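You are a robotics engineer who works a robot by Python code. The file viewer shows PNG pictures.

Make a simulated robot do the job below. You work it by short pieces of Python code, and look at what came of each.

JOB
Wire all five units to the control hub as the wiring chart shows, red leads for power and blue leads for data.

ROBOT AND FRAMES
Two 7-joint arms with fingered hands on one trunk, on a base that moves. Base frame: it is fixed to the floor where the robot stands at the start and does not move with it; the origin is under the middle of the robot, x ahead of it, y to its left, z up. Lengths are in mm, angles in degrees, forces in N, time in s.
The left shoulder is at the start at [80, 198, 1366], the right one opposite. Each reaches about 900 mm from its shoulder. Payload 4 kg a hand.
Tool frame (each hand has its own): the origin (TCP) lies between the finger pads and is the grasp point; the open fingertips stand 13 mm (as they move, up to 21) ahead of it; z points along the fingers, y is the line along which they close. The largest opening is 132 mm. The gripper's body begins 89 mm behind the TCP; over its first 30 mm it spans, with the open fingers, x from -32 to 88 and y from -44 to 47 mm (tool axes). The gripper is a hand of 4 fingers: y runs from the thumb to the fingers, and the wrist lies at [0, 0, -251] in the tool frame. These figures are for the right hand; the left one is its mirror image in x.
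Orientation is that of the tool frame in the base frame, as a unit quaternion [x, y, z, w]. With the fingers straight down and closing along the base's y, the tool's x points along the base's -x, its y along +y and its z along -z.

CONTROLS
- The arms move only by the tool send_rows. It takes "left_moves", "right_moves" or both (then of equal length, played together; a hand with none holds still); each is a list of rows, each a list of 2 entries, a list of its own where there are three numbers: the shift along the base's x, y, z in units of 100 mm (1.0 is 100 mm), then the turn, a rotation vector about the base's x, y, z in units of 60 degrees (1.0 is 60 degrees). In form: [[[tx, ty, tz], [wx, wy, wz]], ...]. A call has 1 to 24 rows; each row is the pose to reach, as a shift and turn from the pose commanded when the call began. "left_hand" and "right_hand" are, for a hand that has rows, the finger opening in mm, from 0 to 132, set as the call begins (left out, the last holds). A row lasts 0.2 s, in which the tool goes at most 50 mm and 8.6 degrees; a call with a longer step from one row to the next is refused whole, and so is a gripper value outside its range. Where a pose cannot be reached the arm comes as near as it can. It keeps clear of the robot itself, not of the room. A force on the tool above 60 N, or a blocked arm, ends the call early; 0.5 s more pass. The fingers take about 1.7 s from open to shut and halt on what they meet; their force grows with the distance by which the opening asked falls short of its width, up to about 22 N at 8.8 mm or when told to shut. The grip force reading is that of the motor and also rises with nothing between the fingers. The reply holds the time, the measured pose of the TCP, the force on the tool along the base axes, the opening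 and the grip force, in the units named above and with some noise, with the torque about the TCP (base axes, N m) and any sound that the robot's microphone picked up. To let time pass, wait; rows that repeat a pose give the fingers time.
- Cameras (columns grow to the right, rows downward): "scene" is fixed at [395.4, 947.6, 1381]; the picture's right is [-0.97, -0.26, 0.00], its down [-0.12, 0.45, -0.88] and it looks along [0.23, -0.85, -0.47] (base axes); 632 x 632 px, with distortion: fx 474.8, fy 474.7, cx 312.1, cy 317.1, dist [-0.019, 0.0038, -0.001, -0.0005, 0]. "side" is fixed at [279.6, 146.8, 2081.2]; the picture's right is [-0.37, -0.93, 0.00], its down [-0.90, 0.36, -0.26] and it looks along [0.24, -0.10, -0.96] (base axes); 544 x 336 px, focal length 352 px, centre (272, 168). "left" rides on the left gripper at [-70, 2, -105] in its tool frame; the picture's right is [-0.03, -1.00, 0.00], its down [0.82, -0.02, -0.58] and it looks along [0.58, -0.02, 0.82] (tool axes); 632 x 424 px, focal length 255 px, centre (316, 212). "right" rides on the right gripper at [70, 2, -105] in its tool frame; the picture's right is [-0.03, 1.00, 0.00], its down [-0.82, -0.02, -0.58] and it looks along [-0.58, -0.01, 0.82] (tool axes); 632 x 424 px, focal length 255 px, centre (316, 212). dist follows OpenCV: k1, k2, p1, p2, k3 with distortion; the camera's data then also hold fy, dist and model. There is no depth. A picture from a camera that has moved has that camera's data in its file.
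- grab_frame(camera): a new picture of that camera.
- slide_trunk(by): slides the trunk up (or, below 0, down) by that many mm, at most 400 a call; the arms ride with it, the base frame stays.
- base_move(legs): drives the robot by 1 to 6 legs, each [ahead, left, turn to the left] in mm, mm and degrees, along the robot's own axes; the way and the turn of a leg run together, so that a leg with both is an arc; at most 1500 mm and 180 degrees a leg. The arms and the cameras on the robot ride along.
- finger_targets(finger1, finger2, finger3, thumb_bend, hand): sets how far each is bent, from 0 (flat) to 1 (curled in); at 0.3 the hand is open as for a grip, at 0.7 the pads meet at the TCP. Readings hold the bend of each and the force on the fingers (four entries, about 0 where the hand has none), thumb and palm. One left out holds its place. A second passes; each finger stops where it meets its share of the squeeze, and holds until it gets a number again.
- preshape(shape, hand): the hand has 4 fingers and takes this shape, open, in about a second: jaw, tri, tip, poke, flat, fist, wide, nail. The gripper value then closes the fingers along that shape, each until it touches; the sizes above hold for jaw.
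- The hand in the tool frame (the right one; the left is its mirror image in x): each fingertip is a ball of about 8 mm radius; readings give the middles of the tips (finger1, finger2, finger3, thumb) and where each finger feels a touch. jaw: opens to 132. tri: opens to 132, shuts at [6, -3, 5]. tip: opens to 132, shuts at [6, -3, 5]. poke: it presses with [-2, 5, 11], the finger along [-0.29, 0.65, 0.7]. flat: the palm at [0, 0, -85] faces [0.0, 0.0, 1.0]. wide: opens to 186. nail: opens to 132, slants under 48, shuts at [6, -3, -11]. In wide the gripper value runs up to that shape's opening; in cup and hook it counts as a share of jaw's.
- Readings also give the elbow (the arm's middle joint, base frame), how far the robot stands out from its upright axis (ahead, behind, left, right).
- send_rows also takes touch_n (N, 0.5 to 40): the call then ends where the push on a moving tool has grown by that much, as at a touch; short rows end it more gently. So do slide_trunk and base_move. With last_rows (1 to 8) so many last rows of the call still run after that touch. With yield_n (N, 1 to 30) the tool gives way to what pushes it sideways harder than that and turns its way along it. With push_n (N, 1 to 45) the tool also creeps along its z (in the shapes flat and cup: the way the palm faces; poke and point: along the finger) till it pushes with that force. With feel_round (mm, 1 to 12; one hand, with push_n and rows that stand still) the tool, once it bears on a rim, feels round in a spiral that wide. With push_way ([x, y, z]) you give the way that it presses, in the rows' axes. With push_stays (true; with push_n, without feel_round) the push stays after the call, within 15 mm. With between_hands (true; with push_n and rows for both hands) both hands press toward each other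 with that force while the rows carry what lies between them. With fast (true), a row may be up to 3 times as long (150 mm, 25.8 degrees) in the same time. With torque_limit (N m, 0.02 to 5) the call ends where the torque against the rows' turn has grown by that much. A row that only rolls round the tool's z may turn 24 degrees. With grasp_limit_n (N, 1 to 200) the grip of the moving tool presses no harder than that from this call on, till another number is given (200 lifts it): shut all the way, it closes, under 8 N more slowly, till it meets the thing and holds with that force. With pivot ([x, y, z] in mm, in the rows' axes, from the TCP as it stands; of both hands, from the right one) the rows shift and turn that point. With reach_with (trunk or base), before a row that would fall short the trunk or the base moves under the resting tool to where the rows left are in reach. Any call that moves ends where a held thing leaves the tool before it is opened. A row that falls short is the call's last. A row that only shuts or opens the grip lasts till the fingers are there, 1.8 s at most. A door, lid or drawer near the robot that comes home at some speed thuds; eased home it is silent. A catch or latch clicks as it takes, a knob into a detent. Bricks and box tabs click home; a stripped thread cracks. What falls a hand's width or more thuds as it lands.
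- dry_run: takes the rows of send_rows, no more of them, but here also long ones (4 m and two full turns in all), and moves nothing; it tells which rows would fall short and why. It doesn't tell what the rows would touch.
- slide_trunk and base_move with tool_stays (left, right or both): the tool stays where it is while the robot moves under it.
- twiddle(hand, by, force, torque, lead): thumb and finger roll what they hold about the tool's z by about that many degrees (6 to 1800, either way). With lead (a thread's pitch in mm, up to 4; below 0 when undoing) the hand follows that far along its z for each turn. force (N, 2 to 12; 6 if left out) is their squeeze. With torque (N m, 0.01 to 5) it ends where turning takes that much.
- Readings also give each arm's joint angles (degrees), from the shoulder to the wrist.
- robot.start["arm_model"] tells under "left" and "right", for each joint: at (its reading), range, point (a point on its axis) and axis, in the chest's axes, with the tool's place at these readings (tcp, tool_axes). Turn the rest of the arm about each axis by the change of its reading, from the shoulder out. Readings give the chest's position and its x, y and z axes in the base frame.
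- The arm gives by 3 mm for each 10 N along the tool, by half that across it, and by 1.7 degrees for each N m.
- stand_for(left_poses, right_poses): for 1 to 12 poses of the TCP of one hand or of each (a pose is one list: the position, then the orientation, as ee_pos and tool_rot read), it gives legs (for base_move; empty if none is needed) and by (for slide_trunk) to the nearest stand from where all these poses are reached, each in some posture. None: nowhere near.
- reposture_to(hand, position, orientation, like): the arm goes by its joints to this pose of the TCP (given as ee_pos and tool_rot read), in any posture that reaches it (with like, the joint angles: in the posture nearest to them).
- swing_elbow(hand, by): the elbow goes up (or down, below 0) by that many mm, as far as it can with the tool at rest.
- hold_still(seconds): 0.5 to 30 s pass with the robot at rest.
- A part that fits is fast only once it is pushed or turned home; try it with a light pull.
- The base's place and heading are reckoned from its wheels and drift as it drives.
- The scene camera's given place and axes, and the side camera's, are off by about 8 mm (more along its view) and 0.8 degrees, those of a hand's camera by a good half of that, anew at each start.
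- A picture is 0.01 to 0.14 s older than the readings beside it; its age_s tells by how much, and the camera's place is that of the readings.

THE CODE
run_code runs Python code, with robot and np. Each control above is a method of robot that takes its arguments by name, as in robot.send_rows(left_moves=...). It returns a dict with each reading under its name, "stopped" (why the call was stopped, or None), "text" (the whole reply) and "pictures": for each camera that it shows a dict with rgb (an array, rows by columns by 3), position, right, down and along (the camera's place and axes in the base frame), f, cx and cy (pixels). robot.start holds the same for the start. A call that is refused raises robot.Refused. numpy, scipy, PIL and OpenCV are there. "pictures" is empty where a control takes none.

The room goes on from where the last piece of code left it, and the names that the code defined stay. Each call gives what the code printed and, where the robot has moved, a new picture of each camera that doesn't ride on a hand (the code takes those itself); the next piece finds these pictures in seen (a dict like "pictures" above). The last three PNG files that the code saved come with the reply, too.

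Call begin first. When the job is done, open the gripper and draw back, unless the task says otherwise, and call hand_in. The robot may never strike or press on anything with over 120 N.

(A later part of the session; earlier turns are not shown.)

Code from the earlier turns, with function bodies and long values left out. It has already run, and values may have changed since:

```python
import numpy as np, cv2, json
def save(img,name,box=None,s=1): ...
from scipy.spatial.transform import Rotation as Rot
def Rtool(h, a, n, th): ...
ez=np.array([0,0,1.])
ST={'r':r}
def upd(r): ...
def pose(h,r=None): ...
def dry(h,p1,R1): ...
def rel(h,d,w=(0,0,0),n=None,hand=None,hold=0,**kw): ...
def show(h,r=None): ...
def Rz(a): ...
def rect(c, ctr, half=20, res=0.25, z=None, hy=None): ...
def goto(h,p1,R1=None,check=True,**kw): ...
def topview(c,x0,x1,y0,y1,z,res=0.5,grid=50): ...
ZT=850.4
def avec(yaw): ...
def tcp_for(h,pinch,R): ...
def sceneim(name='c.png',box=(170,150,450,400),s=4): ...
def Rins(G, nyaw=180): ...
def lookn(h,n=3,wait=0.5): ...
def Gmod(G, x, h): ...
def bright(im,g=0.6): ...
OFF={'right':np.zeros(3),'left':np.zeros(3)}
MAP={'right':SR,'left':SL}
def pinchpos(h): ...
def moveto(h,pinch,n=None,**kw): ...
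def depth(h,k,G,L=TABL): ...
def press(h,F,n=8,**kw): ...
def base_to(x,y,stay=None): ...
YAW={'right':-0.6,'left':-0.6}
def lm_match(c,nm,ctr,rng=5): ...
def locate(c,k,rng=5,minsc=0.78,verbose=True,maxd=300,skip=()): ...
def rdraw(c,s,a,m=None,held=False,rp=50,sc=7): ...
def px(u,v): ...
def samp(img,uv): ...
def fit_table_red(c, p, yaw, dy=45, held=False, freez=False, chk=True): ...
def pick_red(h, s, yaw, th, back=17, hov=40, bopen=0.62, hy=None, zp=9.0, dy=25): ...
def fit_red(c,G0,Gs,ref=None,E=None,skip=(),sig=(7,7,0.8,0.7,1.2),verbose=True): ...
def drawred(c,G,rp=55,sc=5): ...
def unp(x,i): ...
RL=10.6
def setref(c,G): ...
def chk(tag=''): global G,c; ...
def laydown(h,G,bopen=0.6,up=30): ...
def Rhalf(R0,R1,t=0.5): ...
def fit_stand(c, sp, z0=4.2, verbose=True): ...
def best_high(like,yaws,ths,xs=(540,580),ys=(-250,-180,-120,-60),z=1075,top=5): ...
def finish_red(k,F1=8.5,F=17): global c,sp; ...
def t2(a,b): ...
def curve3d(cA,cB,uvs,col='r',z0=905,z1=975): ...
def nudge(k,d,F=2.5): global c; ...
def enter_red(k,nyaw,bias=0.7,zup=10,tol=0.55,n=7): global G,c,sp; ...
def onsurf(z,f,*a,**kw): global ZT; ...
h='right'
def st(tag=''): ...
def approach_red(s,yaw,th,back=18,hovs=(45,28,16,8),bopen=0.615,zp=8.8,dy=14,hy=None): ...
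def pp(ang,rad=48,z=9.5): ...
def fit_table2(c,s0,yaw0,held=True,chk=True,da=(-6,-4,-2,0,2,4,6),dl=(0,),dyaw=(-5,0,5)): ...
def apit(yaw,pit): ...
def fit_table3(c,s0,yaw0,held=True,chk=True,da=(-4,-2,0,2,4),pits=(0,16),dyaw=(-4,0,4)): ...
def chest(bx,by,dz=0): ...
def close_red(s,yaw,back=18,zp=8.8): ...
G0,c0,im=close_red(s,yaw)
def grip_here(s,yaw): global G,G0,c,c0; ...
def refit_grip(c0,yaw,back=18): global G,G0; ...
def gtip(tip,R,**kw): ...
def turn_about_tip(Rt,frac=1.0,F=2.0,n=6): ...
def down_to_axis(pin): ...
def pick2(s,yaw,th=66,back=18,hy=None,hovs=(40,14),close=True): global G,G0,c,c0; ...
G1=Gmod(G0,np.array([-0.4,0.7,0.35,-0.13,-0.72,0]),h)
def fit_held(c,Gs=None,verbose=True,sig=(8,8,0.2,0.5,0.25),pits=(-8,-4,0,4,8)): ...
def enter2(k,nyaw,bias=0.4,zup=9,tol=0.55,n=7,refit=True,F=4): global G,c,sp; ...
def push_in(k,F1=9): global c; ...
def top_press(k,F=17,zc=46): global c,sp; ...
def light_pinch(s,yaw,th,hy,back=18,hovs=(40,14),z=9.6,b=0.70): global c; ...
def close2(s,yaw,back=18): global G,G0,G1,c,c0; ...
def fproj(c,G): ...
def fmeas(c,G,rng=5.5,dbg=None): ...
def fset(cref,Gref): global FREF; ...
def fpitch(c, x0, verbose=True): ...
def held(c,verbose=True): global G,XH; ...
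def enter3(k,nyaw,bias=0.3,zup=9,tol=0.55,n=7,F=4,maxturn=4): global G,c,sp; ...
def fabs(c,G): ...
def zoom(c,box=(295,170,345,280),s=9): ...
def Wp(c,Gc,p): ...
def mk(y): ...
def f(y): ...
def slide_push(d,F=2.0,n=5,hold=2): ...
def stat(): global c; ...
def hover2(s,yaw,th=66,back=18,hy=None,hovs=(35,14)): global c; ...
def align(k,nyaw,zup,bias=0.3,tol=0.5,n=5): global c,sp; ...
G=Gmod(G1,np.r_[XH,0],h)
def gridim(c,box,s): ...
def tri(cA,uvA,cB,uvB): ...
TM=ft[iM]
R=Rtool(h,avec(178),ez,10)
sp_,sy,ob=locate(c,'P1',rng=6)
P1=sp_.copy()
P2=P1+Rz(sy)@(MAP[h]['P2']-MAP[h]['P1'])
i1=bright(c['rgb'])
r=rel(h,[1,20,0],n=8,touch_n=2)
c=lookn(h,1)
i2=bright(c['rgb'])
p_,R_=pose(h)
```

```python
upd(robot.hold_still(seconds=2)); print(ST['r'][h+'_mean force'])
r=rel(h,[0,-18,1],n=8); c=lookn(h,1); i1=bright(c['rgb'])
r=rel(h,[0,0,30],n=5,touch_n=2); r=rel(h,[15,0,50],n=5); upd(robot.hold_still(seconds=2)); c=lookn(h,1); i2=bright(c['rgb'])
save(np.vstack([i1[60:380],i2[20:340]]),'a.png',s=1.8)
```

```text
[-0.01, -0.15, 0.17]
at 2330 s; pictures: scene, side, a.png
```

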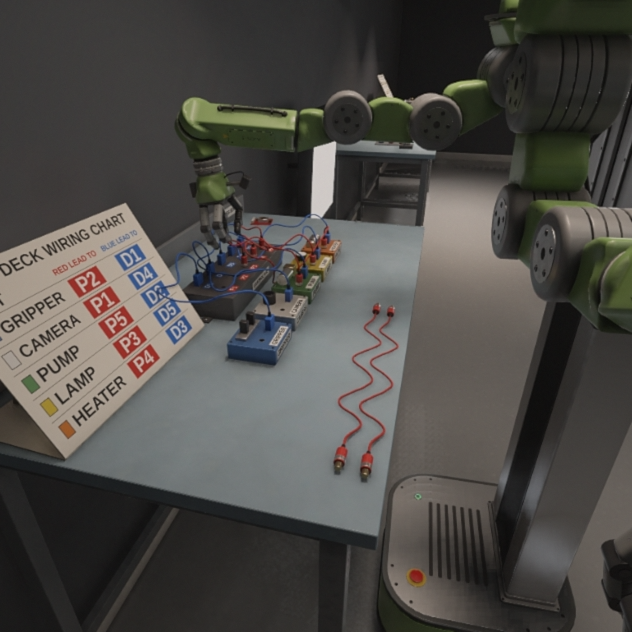

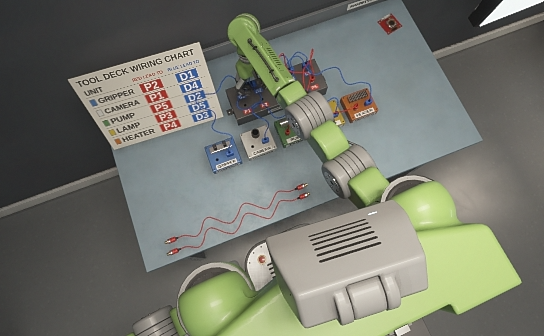

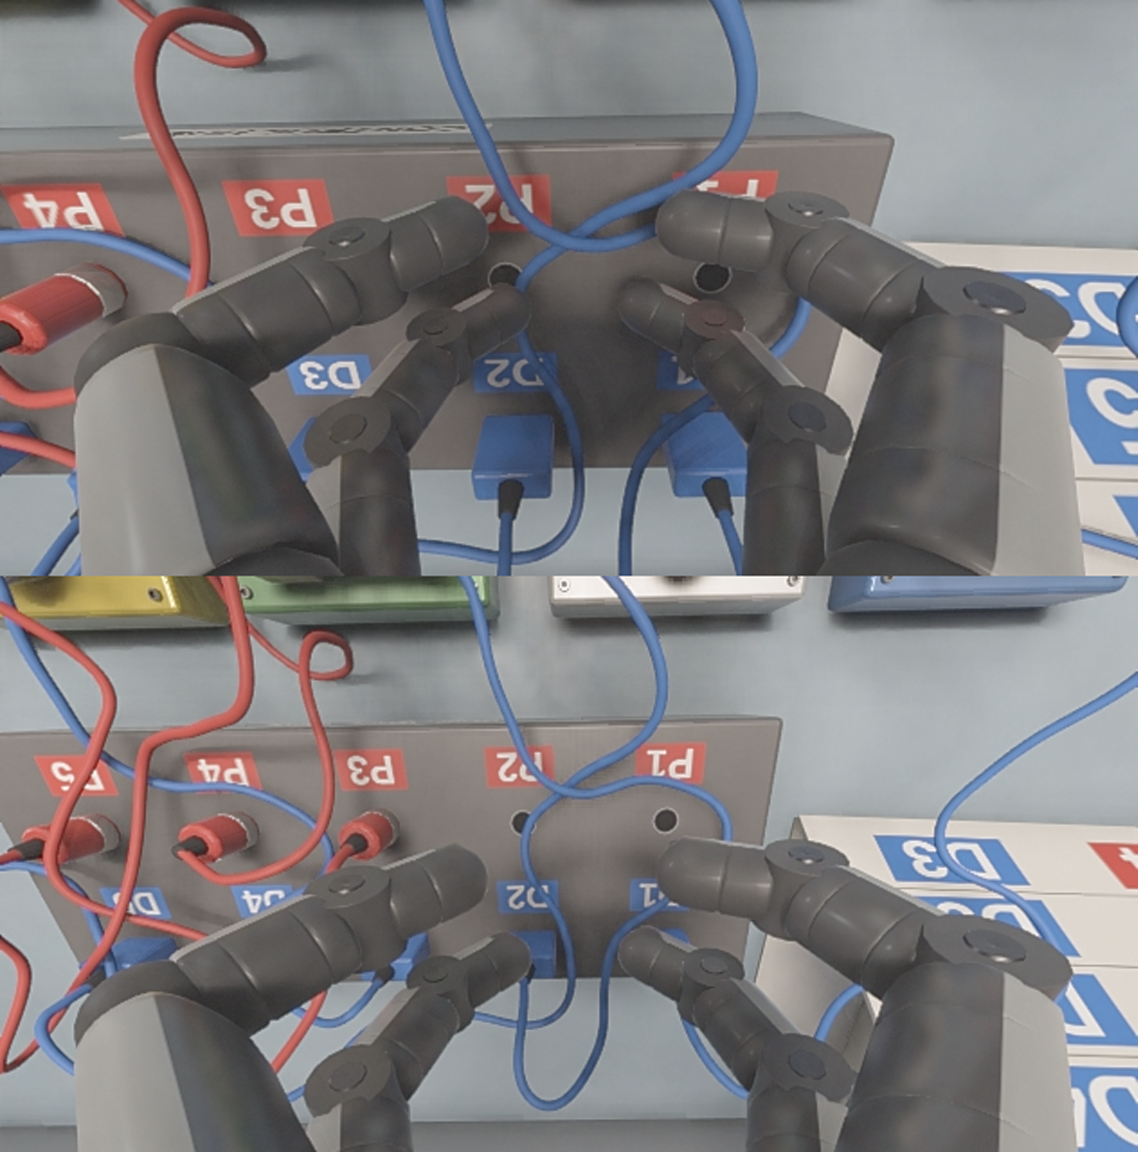

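```python
def viewP2(tag=''):
    global c,P1,P2
    R5=Rtool(h,avec(178),ez,5); p=pinchpos(h)
    if p[2]<1040: moveto(h,[p[0],p[1],1045],touch_n=2)
    goto(h,tcp_for(h,[860,-55,1065],R5),R5); c=lookn(h,3); sp_,sy,ob=locate(c,'P1',rng=6,verbose=False); P1=sp_.copy(); OFF[h]=P1-MAP[h]['P1']; P2=P1+Rz(sy)@(MAP[h]['P2']-MAP[h]['P1'])
    im,X,Y=rect(c,P2+[10,25,5],65,0.2,hy=75); im=bright(im).copy()
    ctr=(int((25+75)/0.2),int((10+65)/0.2))
    cv2.circle(im,ctr,int(6.85/0.2),(255,255,0),1); cv2.circle(im,ctr,int(10/0.2),(0,255,0),1); return im
im=viewP2(); save(im,'a.png'); print(P2)
```

```text
[833.35 -59.82 910.01]
at 2334 s; pictures: scene, side, a.png
```

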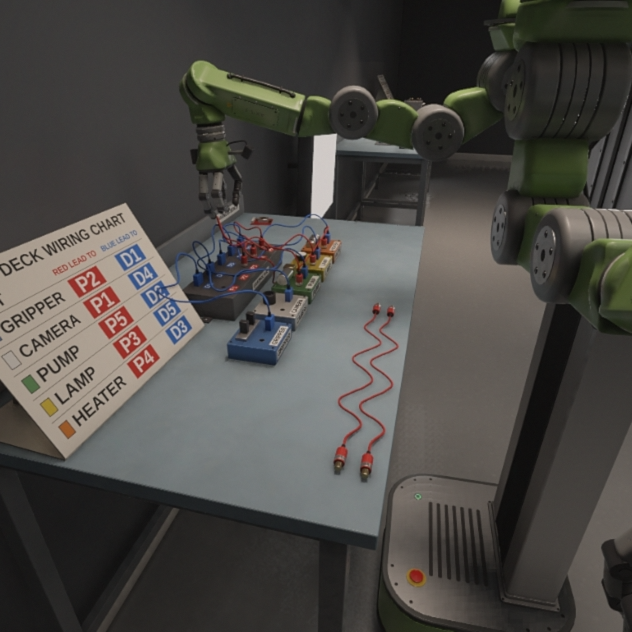

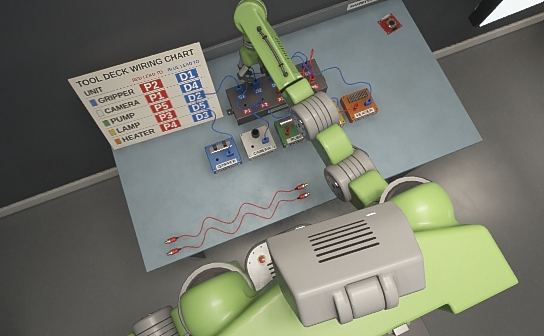

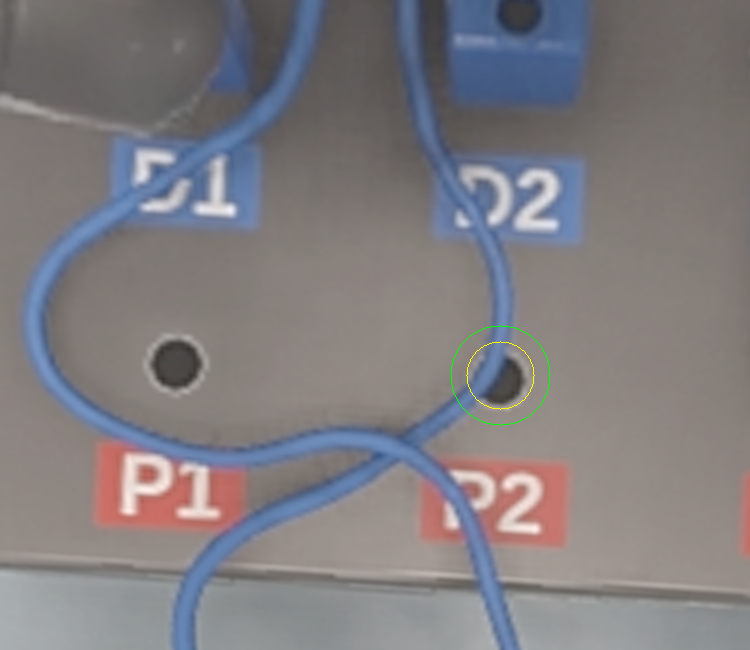

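```python
R=Rtool(h,avec(178),ez,5); goto(h,tcp_for(h,[760,-60,1085],R),R)
base_to(55,190)
R=Rtool(h,avec(200),ez,10); goto(h,tcp_for(h,[560,-20,1040],R),R)
R=Rtool(h,avec(180),ez,20); goto(h,tcp_for(h,[500,-30,940],R),R); c=lookn(h,2); show(h)
sp_,sy,ob=locate(c,'camP',rng=15); print(sp_)
save(bright(topview(c,420,560,-110,90,ZT+5,res=0.2,grid=20)),'a.png'); save(bright(c['rgb']),'b.png',s=1.5)
```

```text
base [57.6, 189.9, -0.5] None ['stops so far: 1']
Traceback (most recent call last):
  File "code319", line 3, in <module>
    R=Rtool(h,avec(200),ez,10); goto(h,tcp_for(h,[560,-20,1040],R),R)
                                ~~~~^^^^^^^^^^^^^^^^^^^^^^^^^^^^^^^^^
  File "code14", line 16, in goto
    if not t.startswith('every'): raise RuntimeError('dry: '+t)
                                  ^^^^^^^^^^^^^^^^^^^^^^^^^^^^^
RuntimeError: dry: right hand would fall short: row 2, 3 (row 2: joint 3, 6 at its end (1 is at the shoulder); short by 17.0 mm and 3.0 degrees; the last pose is in reach with the trunk moved by 50.0 mm; with reach_with the robot looks for a place from which the rows are in reach)
right fingertips at the last pose, as now bent (base frame): [[522.0, -7.0, 1061.0], [555.0, -1.0, 1039.0], [569.0, -41.0, 1039.0], [541.0, -57.0, 1061.0]]
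at 2337 s; pictures: scene, side
```

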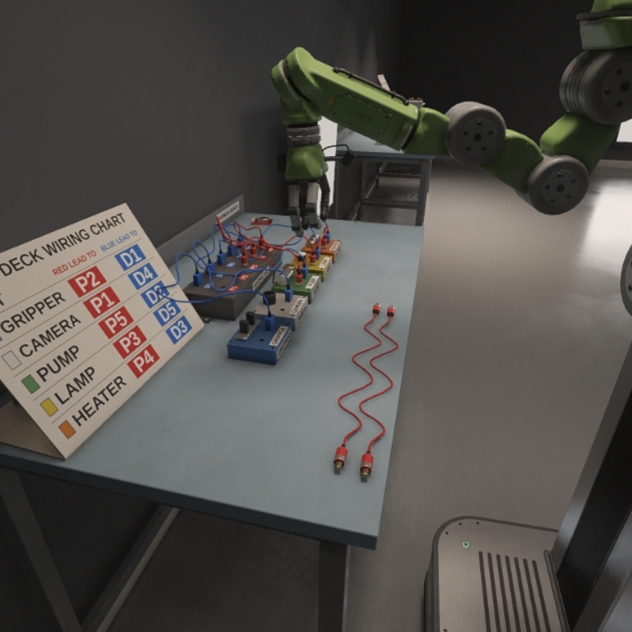

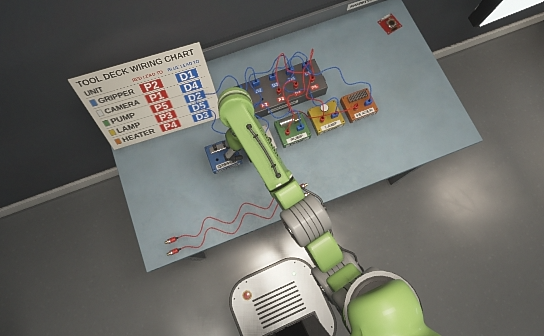

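```python
show(h)
R=Rtool(h,avec(180),ez,5); goto(h,tcp_for(h,[590,40,1010],R),R); show(h)
R=Rtool(h,avec(180),ez,20); print(dry(h,tcp_for(h,[500,-30,940],R),R)['text'][:300])
```

```text
right [615.0, 75.7, 1091.4] F [0.1, -0.7, -0.9] open 39.1 ff [0.1, 0.1, 0.0, 0.0, 0.1, 0.0] q [-9.2, 20.2, 85.1, 6.7, 71.2, -159.3, -9.1] elb [343.1, 22.7, 1262.2] ['stops so far: 1']
right [575.3, 39.3, 1015.9] F [-0.7, -0.6, -0.2] open 39.1 ff [0.0, 0.0, 0.0, 0.0, 0.0, 0.0] q [-5.8, -1.9, 88.6, 23.2, 65.9, -154.0, -19.1] elb [297.1, 11.3, 1198.2] ['stops so far: 1']
every row is in reach
right fingertips at the last pose, as now bent (base frame): [[471.0, -3.0, 967.0], [499.0, -9.0, 940.0], [499.0, -51.0, 940.0], [471.0, -57.0, 967.0]]
at 2339 s; pictures: scene, side
```

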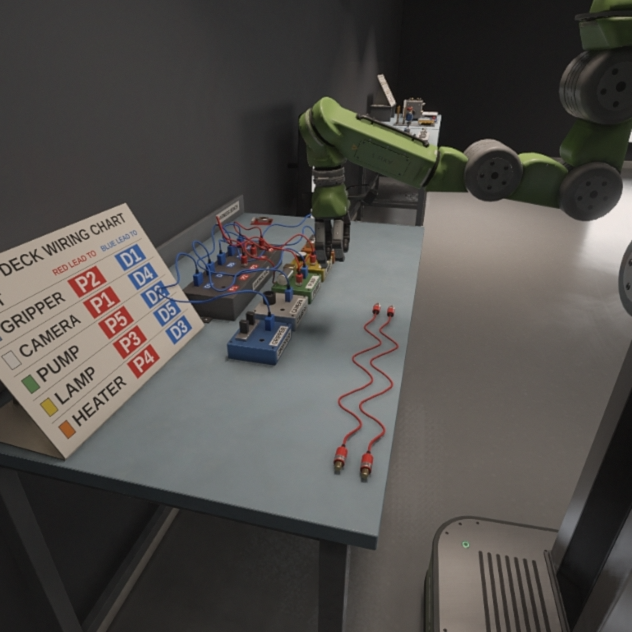

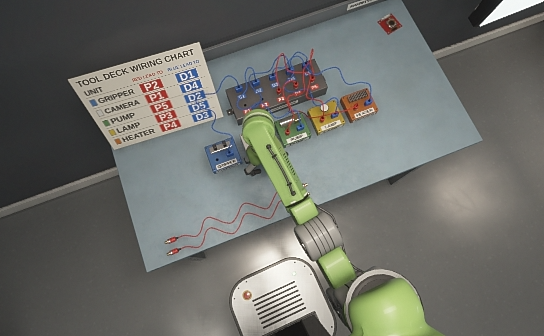

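```python
goto(h,tcp_for(h,[510,-40,940],R),R); c=lookn(h,2); show(h)
save(bright(topview(c,420,560,-120,80,ZT+5,res=0.2,grid=20)),'a.png'); save(bright(c['rgb']),'b.png',s=1.5)
```

```text
right [495.0, -40.1, 950.8] F [0.6, 0.5, 0.5] open 39.1 ff [0.0, 0.0, 0.1, 0.0, 0.1, 0.0] q [4.0, -11.9, 92.7, 16.5, 69.1, -160.2, -24.0] elb [273.8, -18.3, 1185.5] ['stops so far: 1']
at 2341 s; pictures: scene, side, a.png, b.png
```

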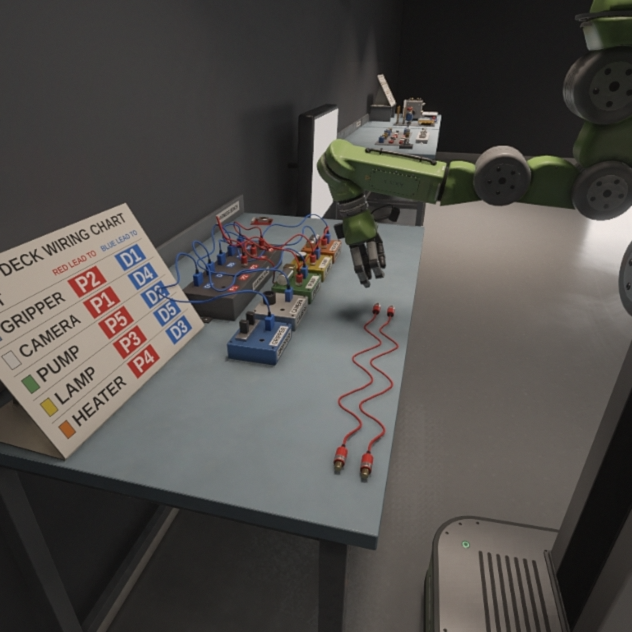

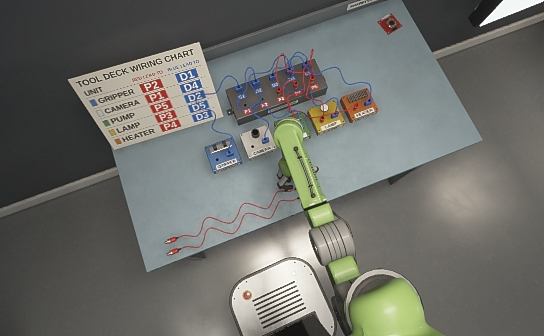

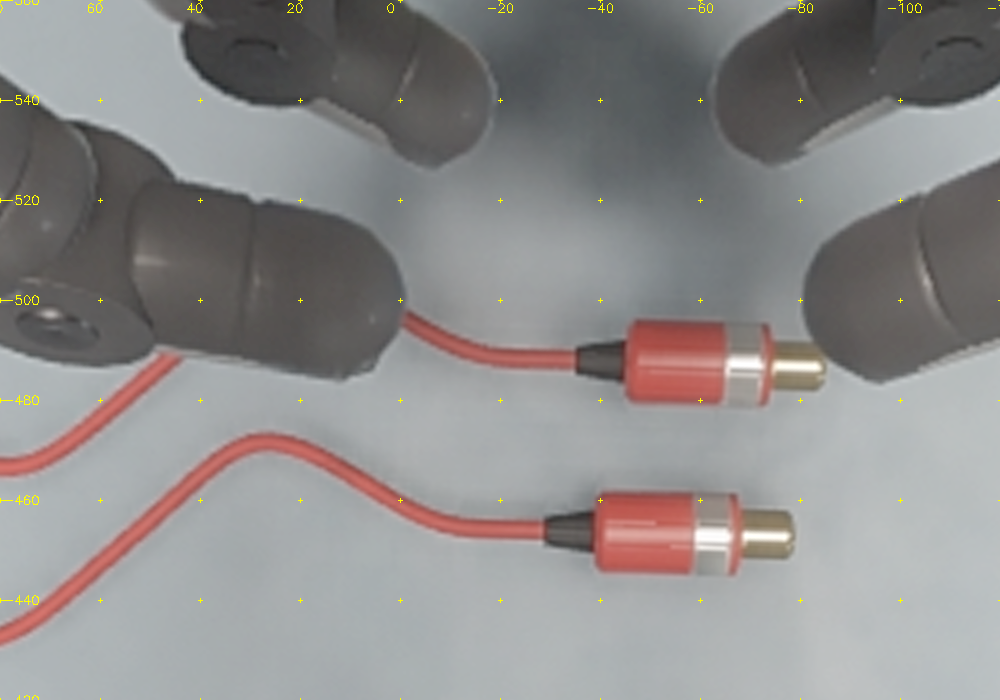

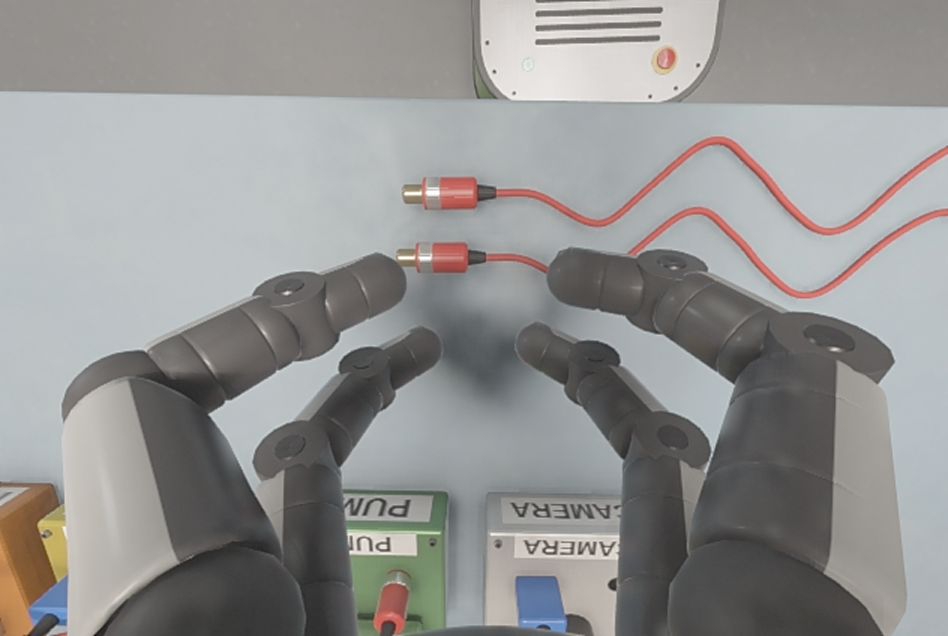

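```python
goto(h,tcp_for(h,[471,-59.5,ZT+36],R),R,step=15); c=lookn(h,2); i1=bright(topview(c,430,520,-110,-10,ZT+8,res=0.2,grid=10)); print(pinchpos(h))
r=goto(h,tcp_for(h,[471,-59.5,ZT+11.5],R),R,step=6,touch_n=1.5); st(); print(pinchpos(h)); c=lookn(h,1); i2=bright(c['rgb'])
save(i1,'a.png'); save(i2,'b.png',s=1.5)
```

```text
[471.04 -59.27 887.5 ]
 [455. -61. 872.] ff [0.1, 0.0, 0.0, 0.0] F None None
[470.4  -61.13 861.24]
at 2345 s; pictures: scene, side, a.png, b.png
```

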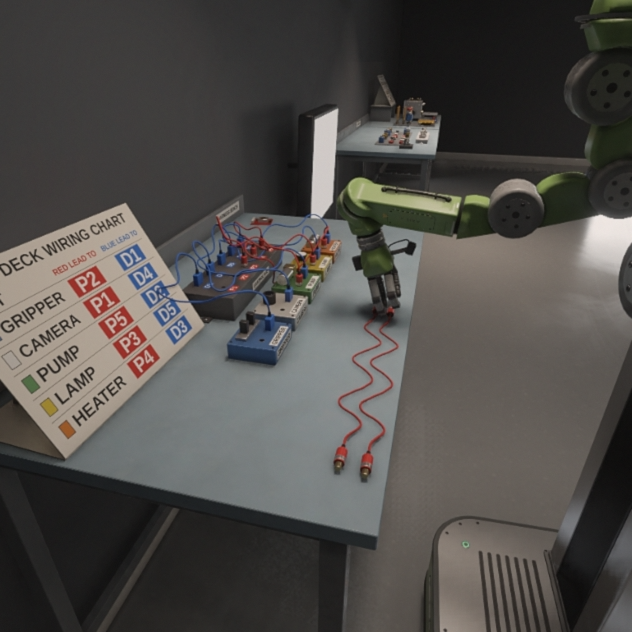

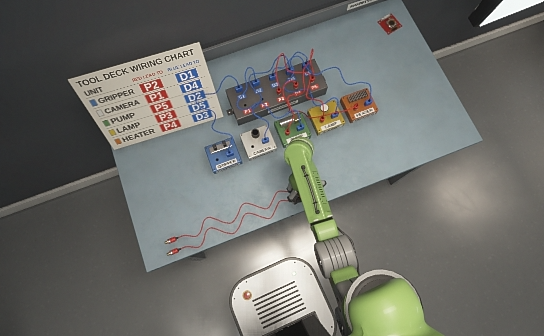

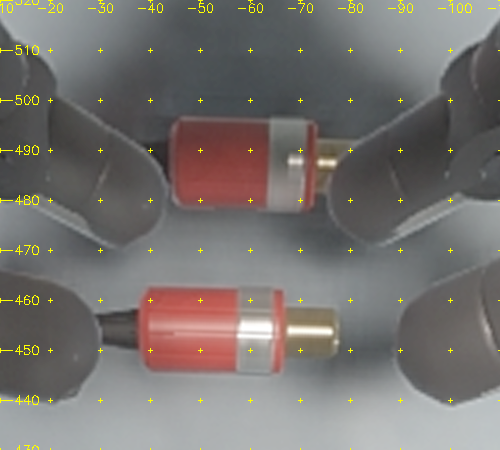

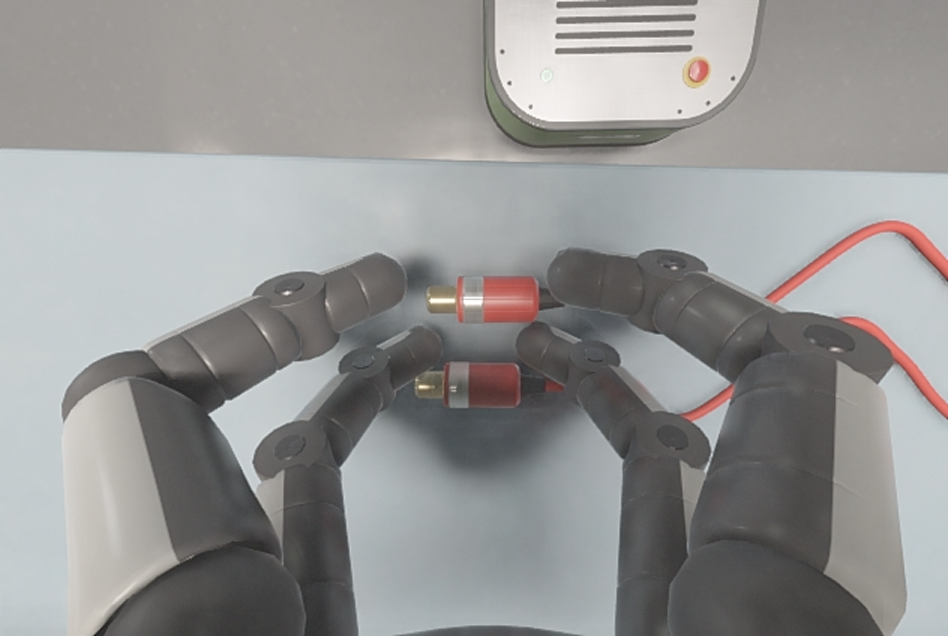

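```python
r=rel(h,[52,1,0],n=17); c=lookn(h,1); i1=bright(c['rgb'])
rel(h,[-5,0,0],n=2); rel(h,[0,0,50],n=5); c=lookn(h,2); i2=bright(c['rgb'])
save(np.vstack([i1,i2]),'b.png',s=1.3); save(bright(topview(c,420,580,-120,80,ZT+5,res=0.25,grid=20)),'a.png')
```

```text
at 2352 s; pictures: scene, side, b.png, a.png
```

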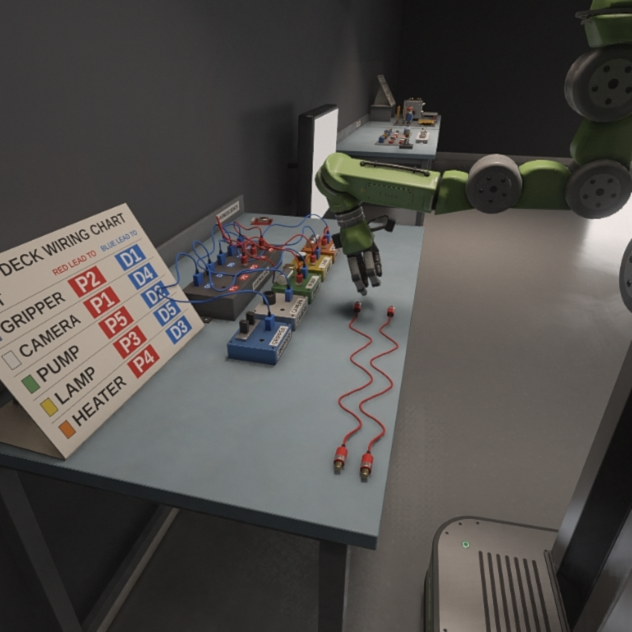

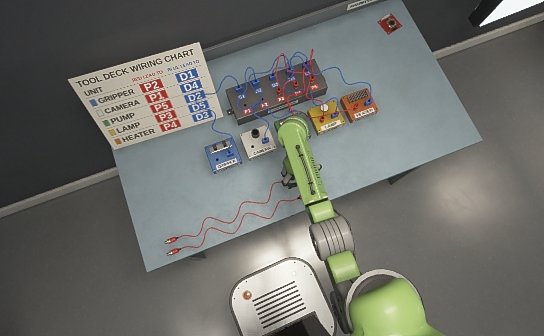

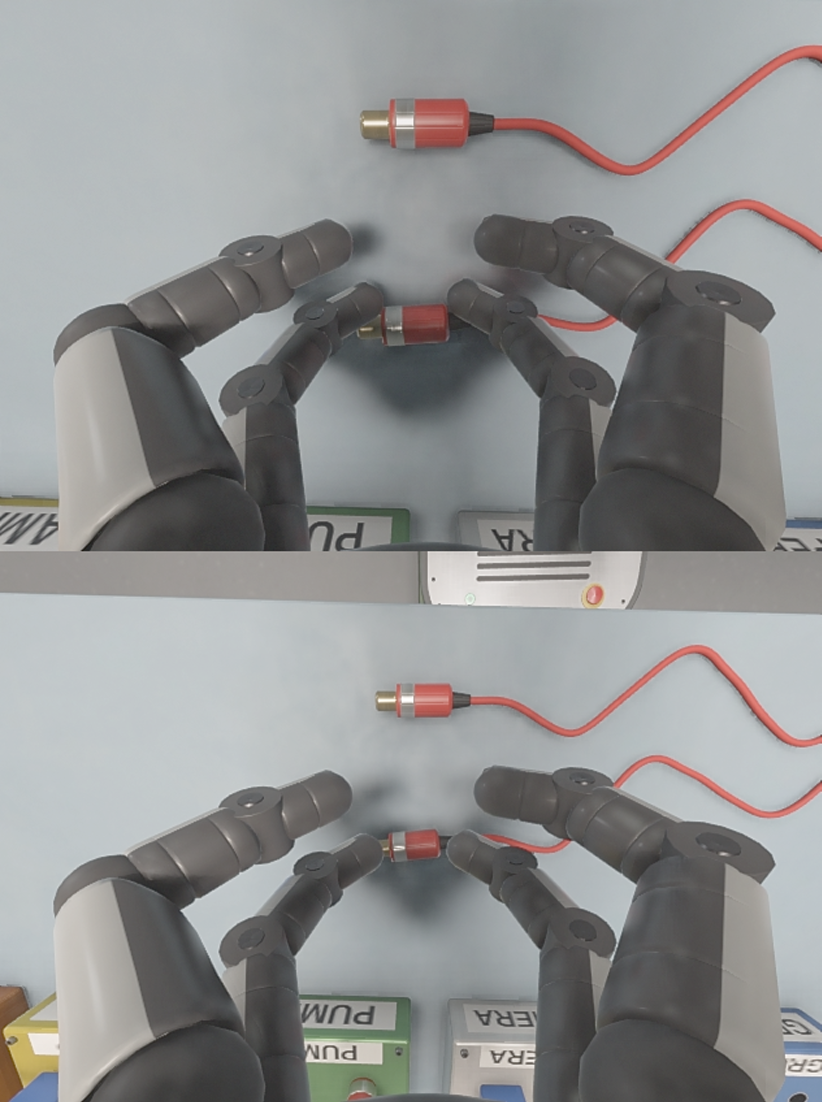

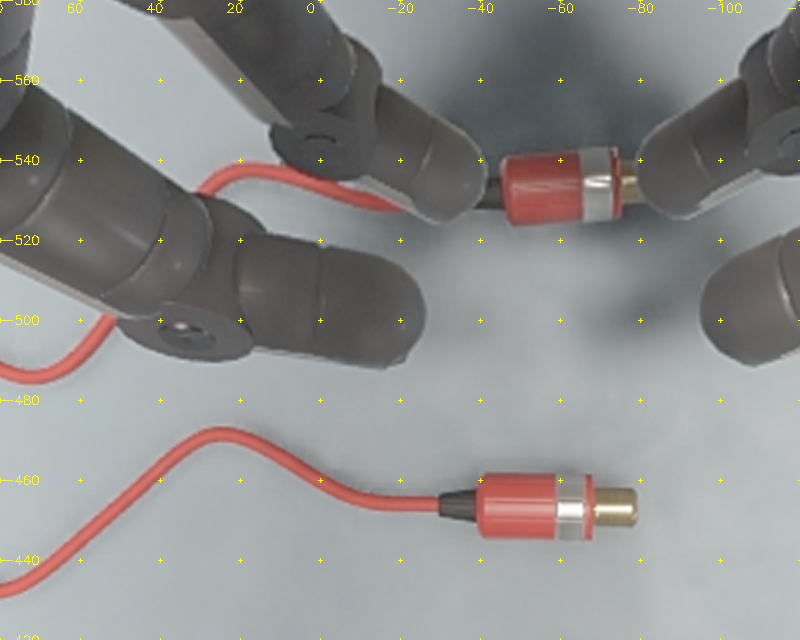

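```python
s=np.array([534.5,-75,ZT+8]); yaw=274
R=Rtool(h,avec(225),ez,22); goto(h,[530,-55,950],R)
R=Rtool(h,avec(270),ez,45); goto(h,tcp_for(h,[s[0],s[1]+18,ZT+90],R),R); c=lookn(h,2); s,yaw,im=fit_table_red(c,[533,-61],274,dy=15,chk=False)
R=Rtool(h,avec(yaw),ez,66); goto(h,tcp_for(h,[s[0],s[1]+18,ZT+65],R),R); c=lookn(h,2); s,yaw,pit,im=fit_table3(c,s,yaw,da=(-6,-3,0,3,6))
s,yaw=hover2(s,yaw); close2(s,yaw,18); fset(c0,G0); XH=np.zeros(5); show(h)
```

```text
red [533.65 -74.74 858.4 ] yaw 275.2 med 0.12 bad 0
red [533.5 -74.1 858.4] yaw 275.6 pitch 0 score 0.3 bad 3
red [533.5 -74.4 858.4] yaw 275.3 pitch 0 score 0.22 bad 0
red [533.5 -75.  858.4] yaw 274.9 pitch 0 score 0.18 bad 0
STOPPED stopped in row 3 (right hand): the force on the tool changed by as much as was asked; the commanded pose now lies on the row's line, as far along as the tool got
pinch height 9.7 ff [0.0, 0.0] off [ 0.13 -0.13]
red [533.2 -75.2 858.4] yaw 275.1 pitch 0 score 0.14 bad 0
err [0.35 0.04 1.75]
grip [6.9, 6.7] [[-18.4, 13.8, 4.1], [-17.4, -14.0, 4.1]] [-0.21, -0.22, 0.17]
red [533.7 -74.2 858.4] yaw 275.3 pitch 0 score 0.25 bad 2
pinch in plug frame [-17.86   0.06   2.21]
held: pitch,yaw,ax,lat,nrm [-0.93  0.1  -0.27 -0.03  0.53] res [ 0.   0.  -1.   0.1  0.3  2.   0.1 -0.8  0.1  0.1 -0.1 -0.   0.1 -0.1]
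     [531. -56. 871.] [[-18.4, 13.8, 4.1], [-17.4, -14.0, 4.1]] [6.9, 7.0] [0.12, -0.2, -0.06]
held: pitch,yaw,ax,lat,nrm [-0.38  0.26 -0.41 -0.07  0.73] res [-0.   0.1 -0.3  0.1  0.2  0.4  0.  -0.7  0.1  0.1 -0.3  0.  -0.  -0.4]
     [531. -56. 892.] [[-18.4, 13.8, 4.1], [-17.4, -14.0, 4.1]] [7.0, 6.9] [0.25, 0.0, -0.16]
ref {'tip': array([-0.19,  0.04]), 'g2': array([-2.11,  0.1 ]), 'bb': array([-0.66,  0.16]), 'bt': array([2.79, 0.12])}
right [531.3, -59.4, 910.6] F [-0.1, 0.8, 0.3] open 39.3 ff [0.0, 7.0, 6.9, 0.0, 0.0, 0.0] q [-25.3, -8.8, 52.9, 36.9, -14.6, -130.4, -115.7] elb [241.2, 42.6, 1099.4] ['stops so far: 1']
at 2376 s; pictures: scene, side, a.png
```

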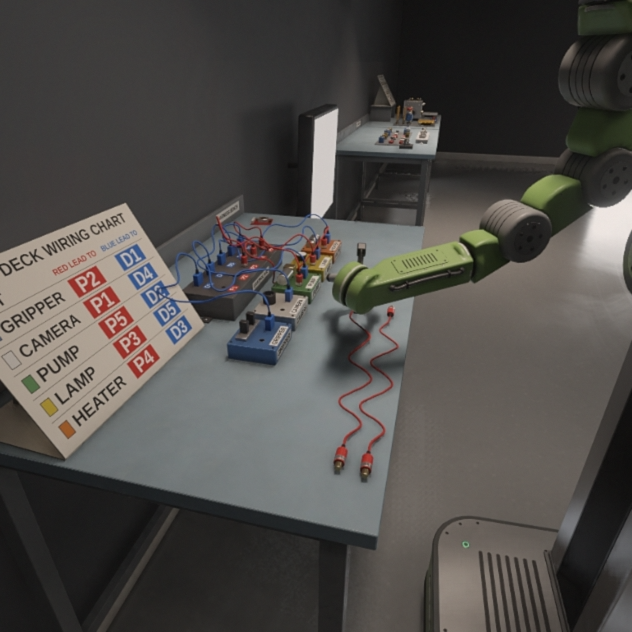

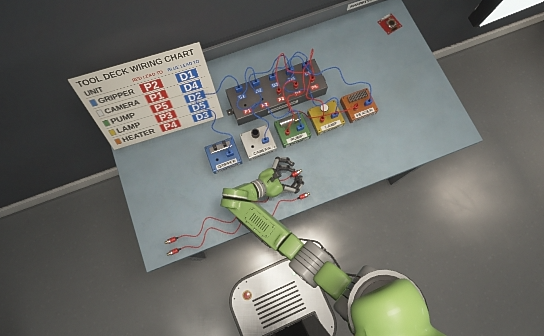

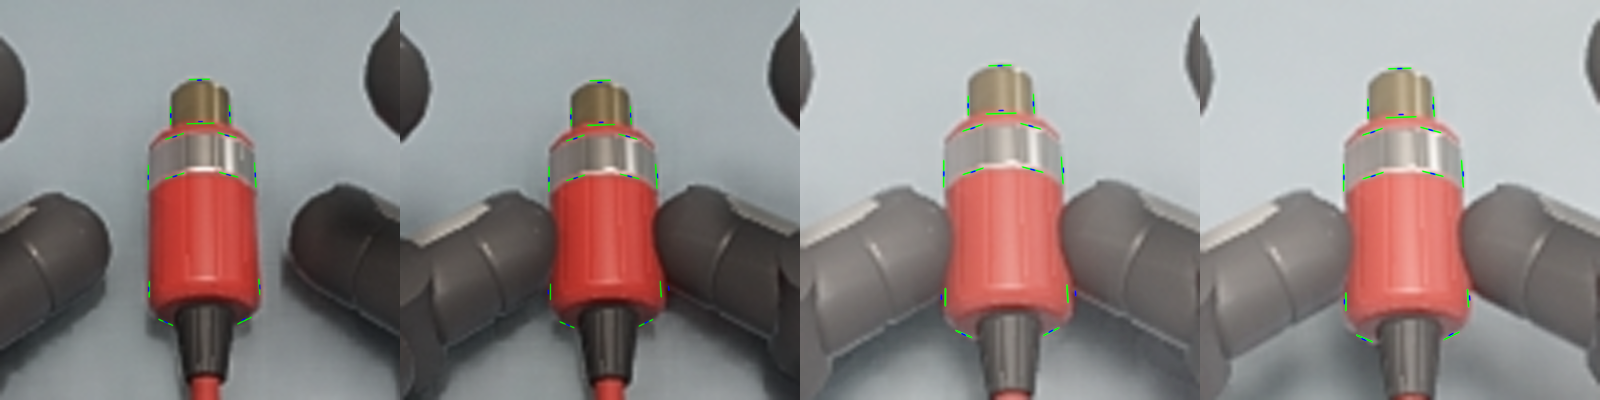

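```python
k='camP'; sp=MAP[h][k]+OFF[h]+[6,4,0]; print(sp)
rel(h,[20,15,15]); base_to(55,270)
Rn=Rins(G,148); R0=pose(h)[1]; dR=Rot.from_matrix(Rn@R0.T).as_rotvec(); Rm=Rot.from_rotvec(dR*0.5).as_matrix()@R0
gtip([570,15,915],Rm,step=15,astep=5)
gtip([590,40,940],Rn,step=15,astep=5); c=lookn(h,2); held(c)
sp_,sy,ob=locate(c,k,rng=14); print(sp_)
save(bright(c['rgb']),'a.png',s=1.5); save(drawred(c,G,50,5),'b.png'); sceneim('c.png',(230,170,420,490),3)
```

```text
[691.75  38.87 886.02]
base [58.9, 272.0, -0.5] None ['stops so far: 1']
tip [570.9  11.5 915.4] ff [0.1, 7.0, 6.9, 0.1] F [-0.3, -0.7, -0.7] None
tip [589.   41.3 938.4] ff [0.0, 6.8, 6.9, 0.1] F [0.1, -0.2, -0.3] None
  pitch 2.5 ax -0.40 res [ 0.  -0.1  0.4 -0.1] str [np.float32(0.026), np.float32(0.119), np.float32(0.166), np.float32(0.084)]
sock camP off [  3.39 -26.73  -1.74  -2.78] gripP:0.93 gripL0:0.92 gripL1:0.89 pumpL0:0.92 pumpL1:0.91 LP2:0.87 res 0.7
[687.02  40.2  884.42]
at 2387 s; pictures: scene, side, a.png, b.png, c.png
```

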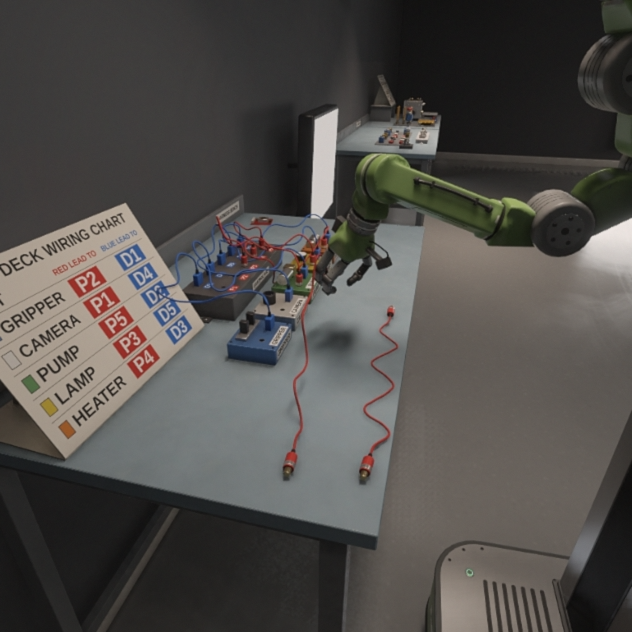

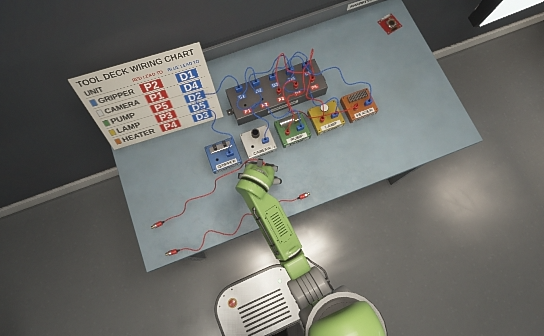

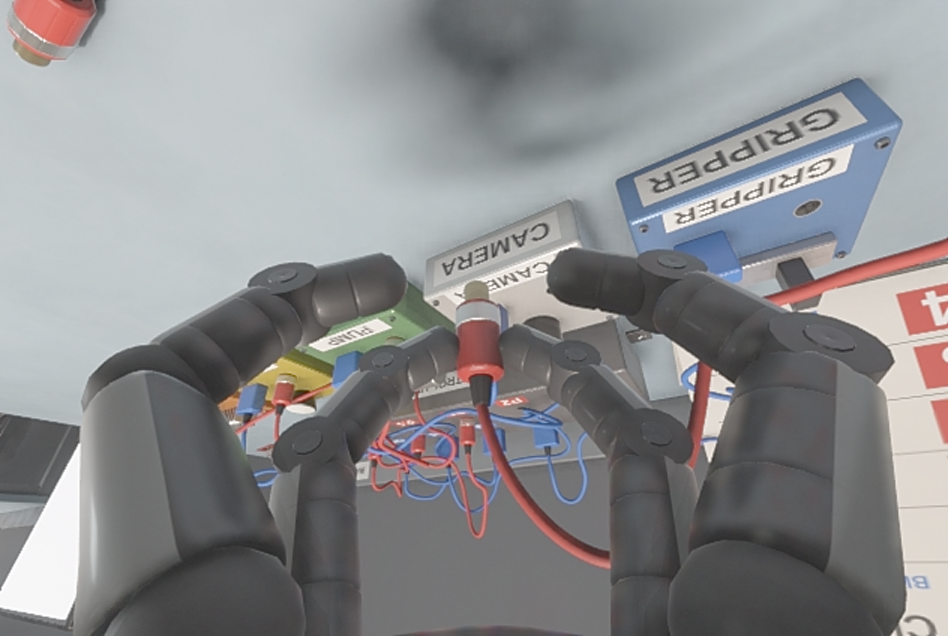

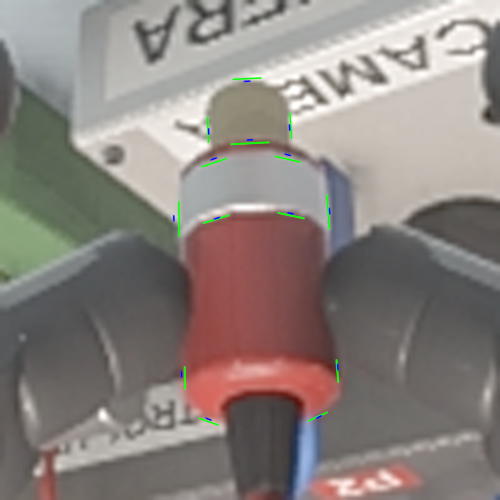

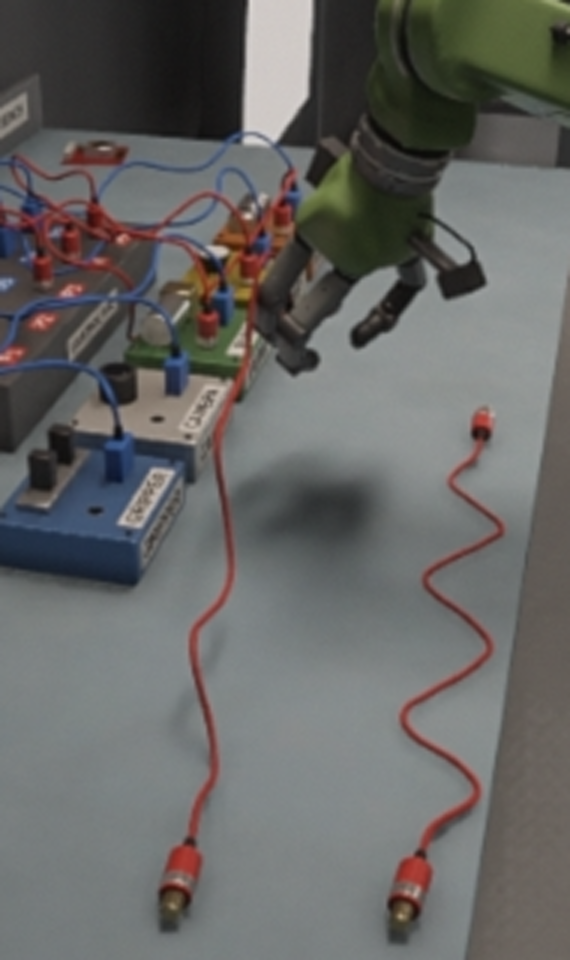

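```python
sp=sp_.copy(); sp[2]=885.6; OFF[h]=sp-MAP[h][k]; YAW[h]=sy
Rn=Rins(G,148); gtip(sp+[-35,8,50],Rn,step=12,touch_n=3); c=lookn(h,2); x=fpitch(c,XH); sp_,sy,ob=locate(c,k,rng=8); sp=sp_; OFF[h]=sp-MAP[h][k]; YAW[h]=sy
gtip(sp+[0,0,22],Rn,step=10,touch_n=3); c=lookn(h,3); x=fpitch(c,XH); G_,x2=fit_held(c); sp_,sy,ob=locate(c,k,rng=6); sp=sp_; OFF[h]=sp-MAP[h][k]; print(XH)
save(bright(c['rgb']),'a.png',s=1.5); save(drawred(c,G,50,6),'b.png')
```

```text
tip [652.3  48.3 938.3] ff [0.1, 6.9, 6.8, 0.0] F [-0.2, 1.4, 0.0] None
  pitch 1.1 ax -0.56 res [ 0.1 -0.3  0.4 -0. ] str [np.float32(0.013), np.float32(0.116), np.float32(0.165), np.float32(0.083)]
sock camP off [  3.47 -27.27   0.55  -2.96] gripP:0.96 camP:0.99 res 0.3
tip [687.5  40.2 906.8] ff [0.1, 6.9, 6.8, 0.0] F [-0.4, -0.3, 0.0] None
  pitch 3.0 ax -0.32 res [ 0.  -0.1  0.4 -0.1] str [np.float32(0.02), np.float32(0.106), np.float32(0.165), np.float32(0.085)]
held [ 1.1   0.54 -0.22 -0.18  0.04] score 0.44 [1.  0.8 0.9 0.1 0.2 0.1 0.  1.4 0.2 0.7 0.9 0.1 0.6 0.1]
sock camP off [  3.61 -26.71   0.54  -2.96] camP:0.94 res 0.0
[ 2.52  0.8  -0.4  -0.13  0.  ]
at 2393 s; pictures: scene, side, a.png, b.png
```

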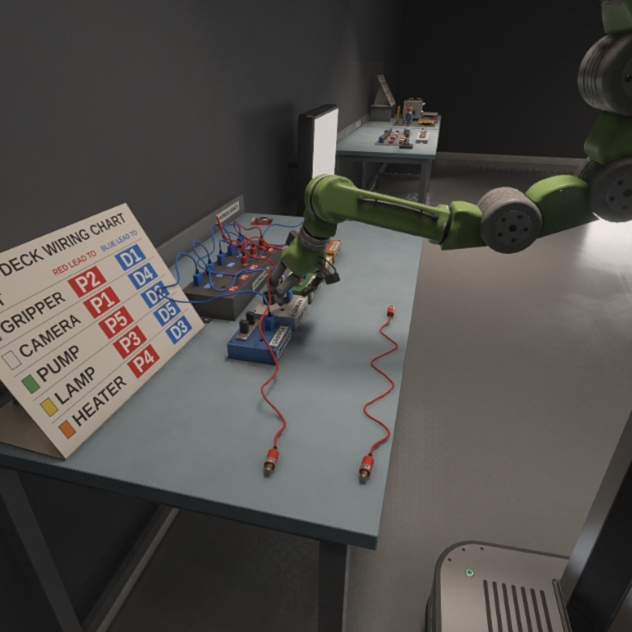

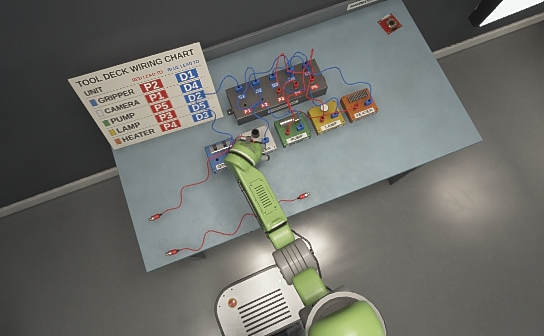

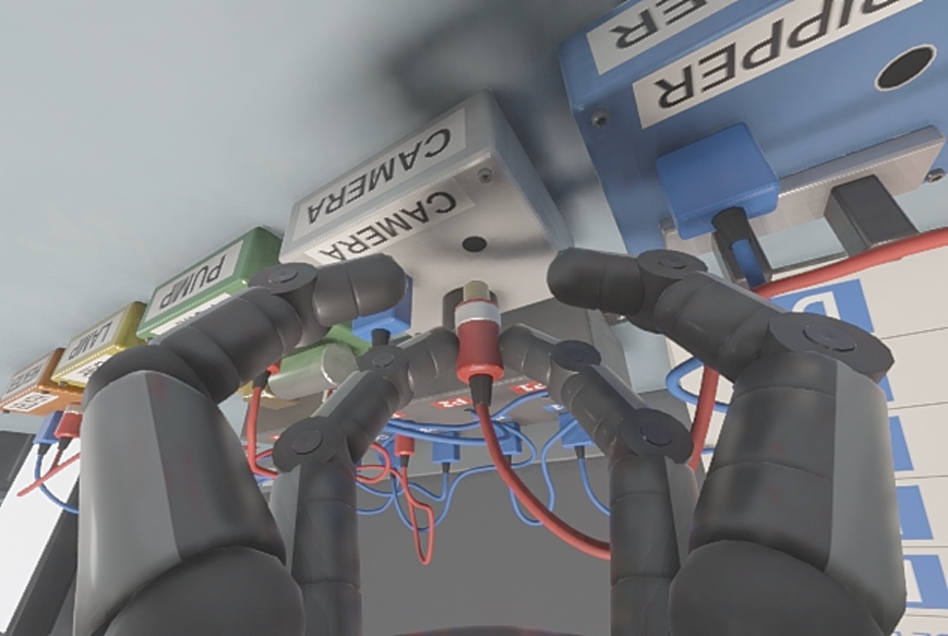

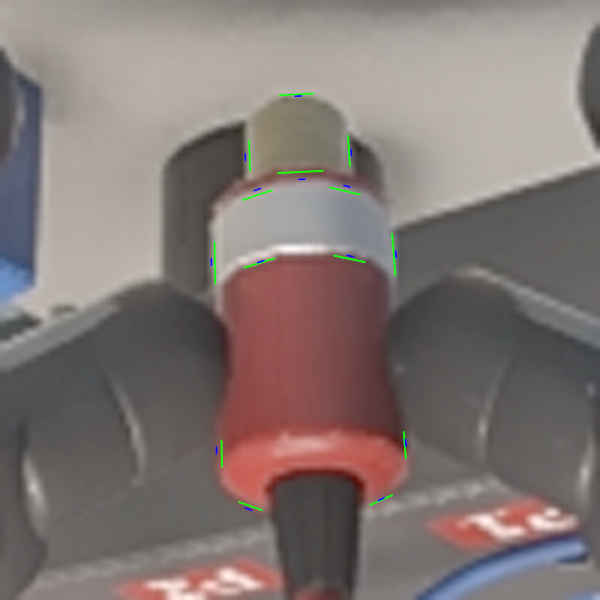

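```python
XH[0]=2.0; G=Gmod(G1,np.r_[XH,0],h); OFF[h][2]=0.0
e=align(k,148,8,bias=0.7,tol=0.5,n=6); im1=drawred(c,G,50,5); print(sp)
if np.linalg.norm(e[:2])<1.0:
    press(h,4,n=14); e,c,sp_=depth(h,k,G,RL); save(np.hstack([im1,drawred(c,G,50,5)]),'b.png'); save(stat(),'a.png')
```

```text
err [ 0.6 -0.4 21. ] ['camP', 'LP2']
  err [-0.1 -0.5  8.5] ['camP', 'LP2']
[687.24  39.92 885.44]
  press 4 None ['stops so far: 1']
  tip-sock [ 1.4  -0.89 -3.31] F [-0.17, 0.4, 3.77] ff [0.0, 7.5, 7.6, 0.1, 0.1, 0.0] n 3
pinch [ 0.6 -0.6 23.9] [0.1, 7.4, 7.6, 0.1] [-0.39, 0.39, 3.53] [[-18.4, 13.8, 4.1], [-17.4, -14.0, 4.1]]
at 2399 s; pictures: scene, side, b.png, a.png
```

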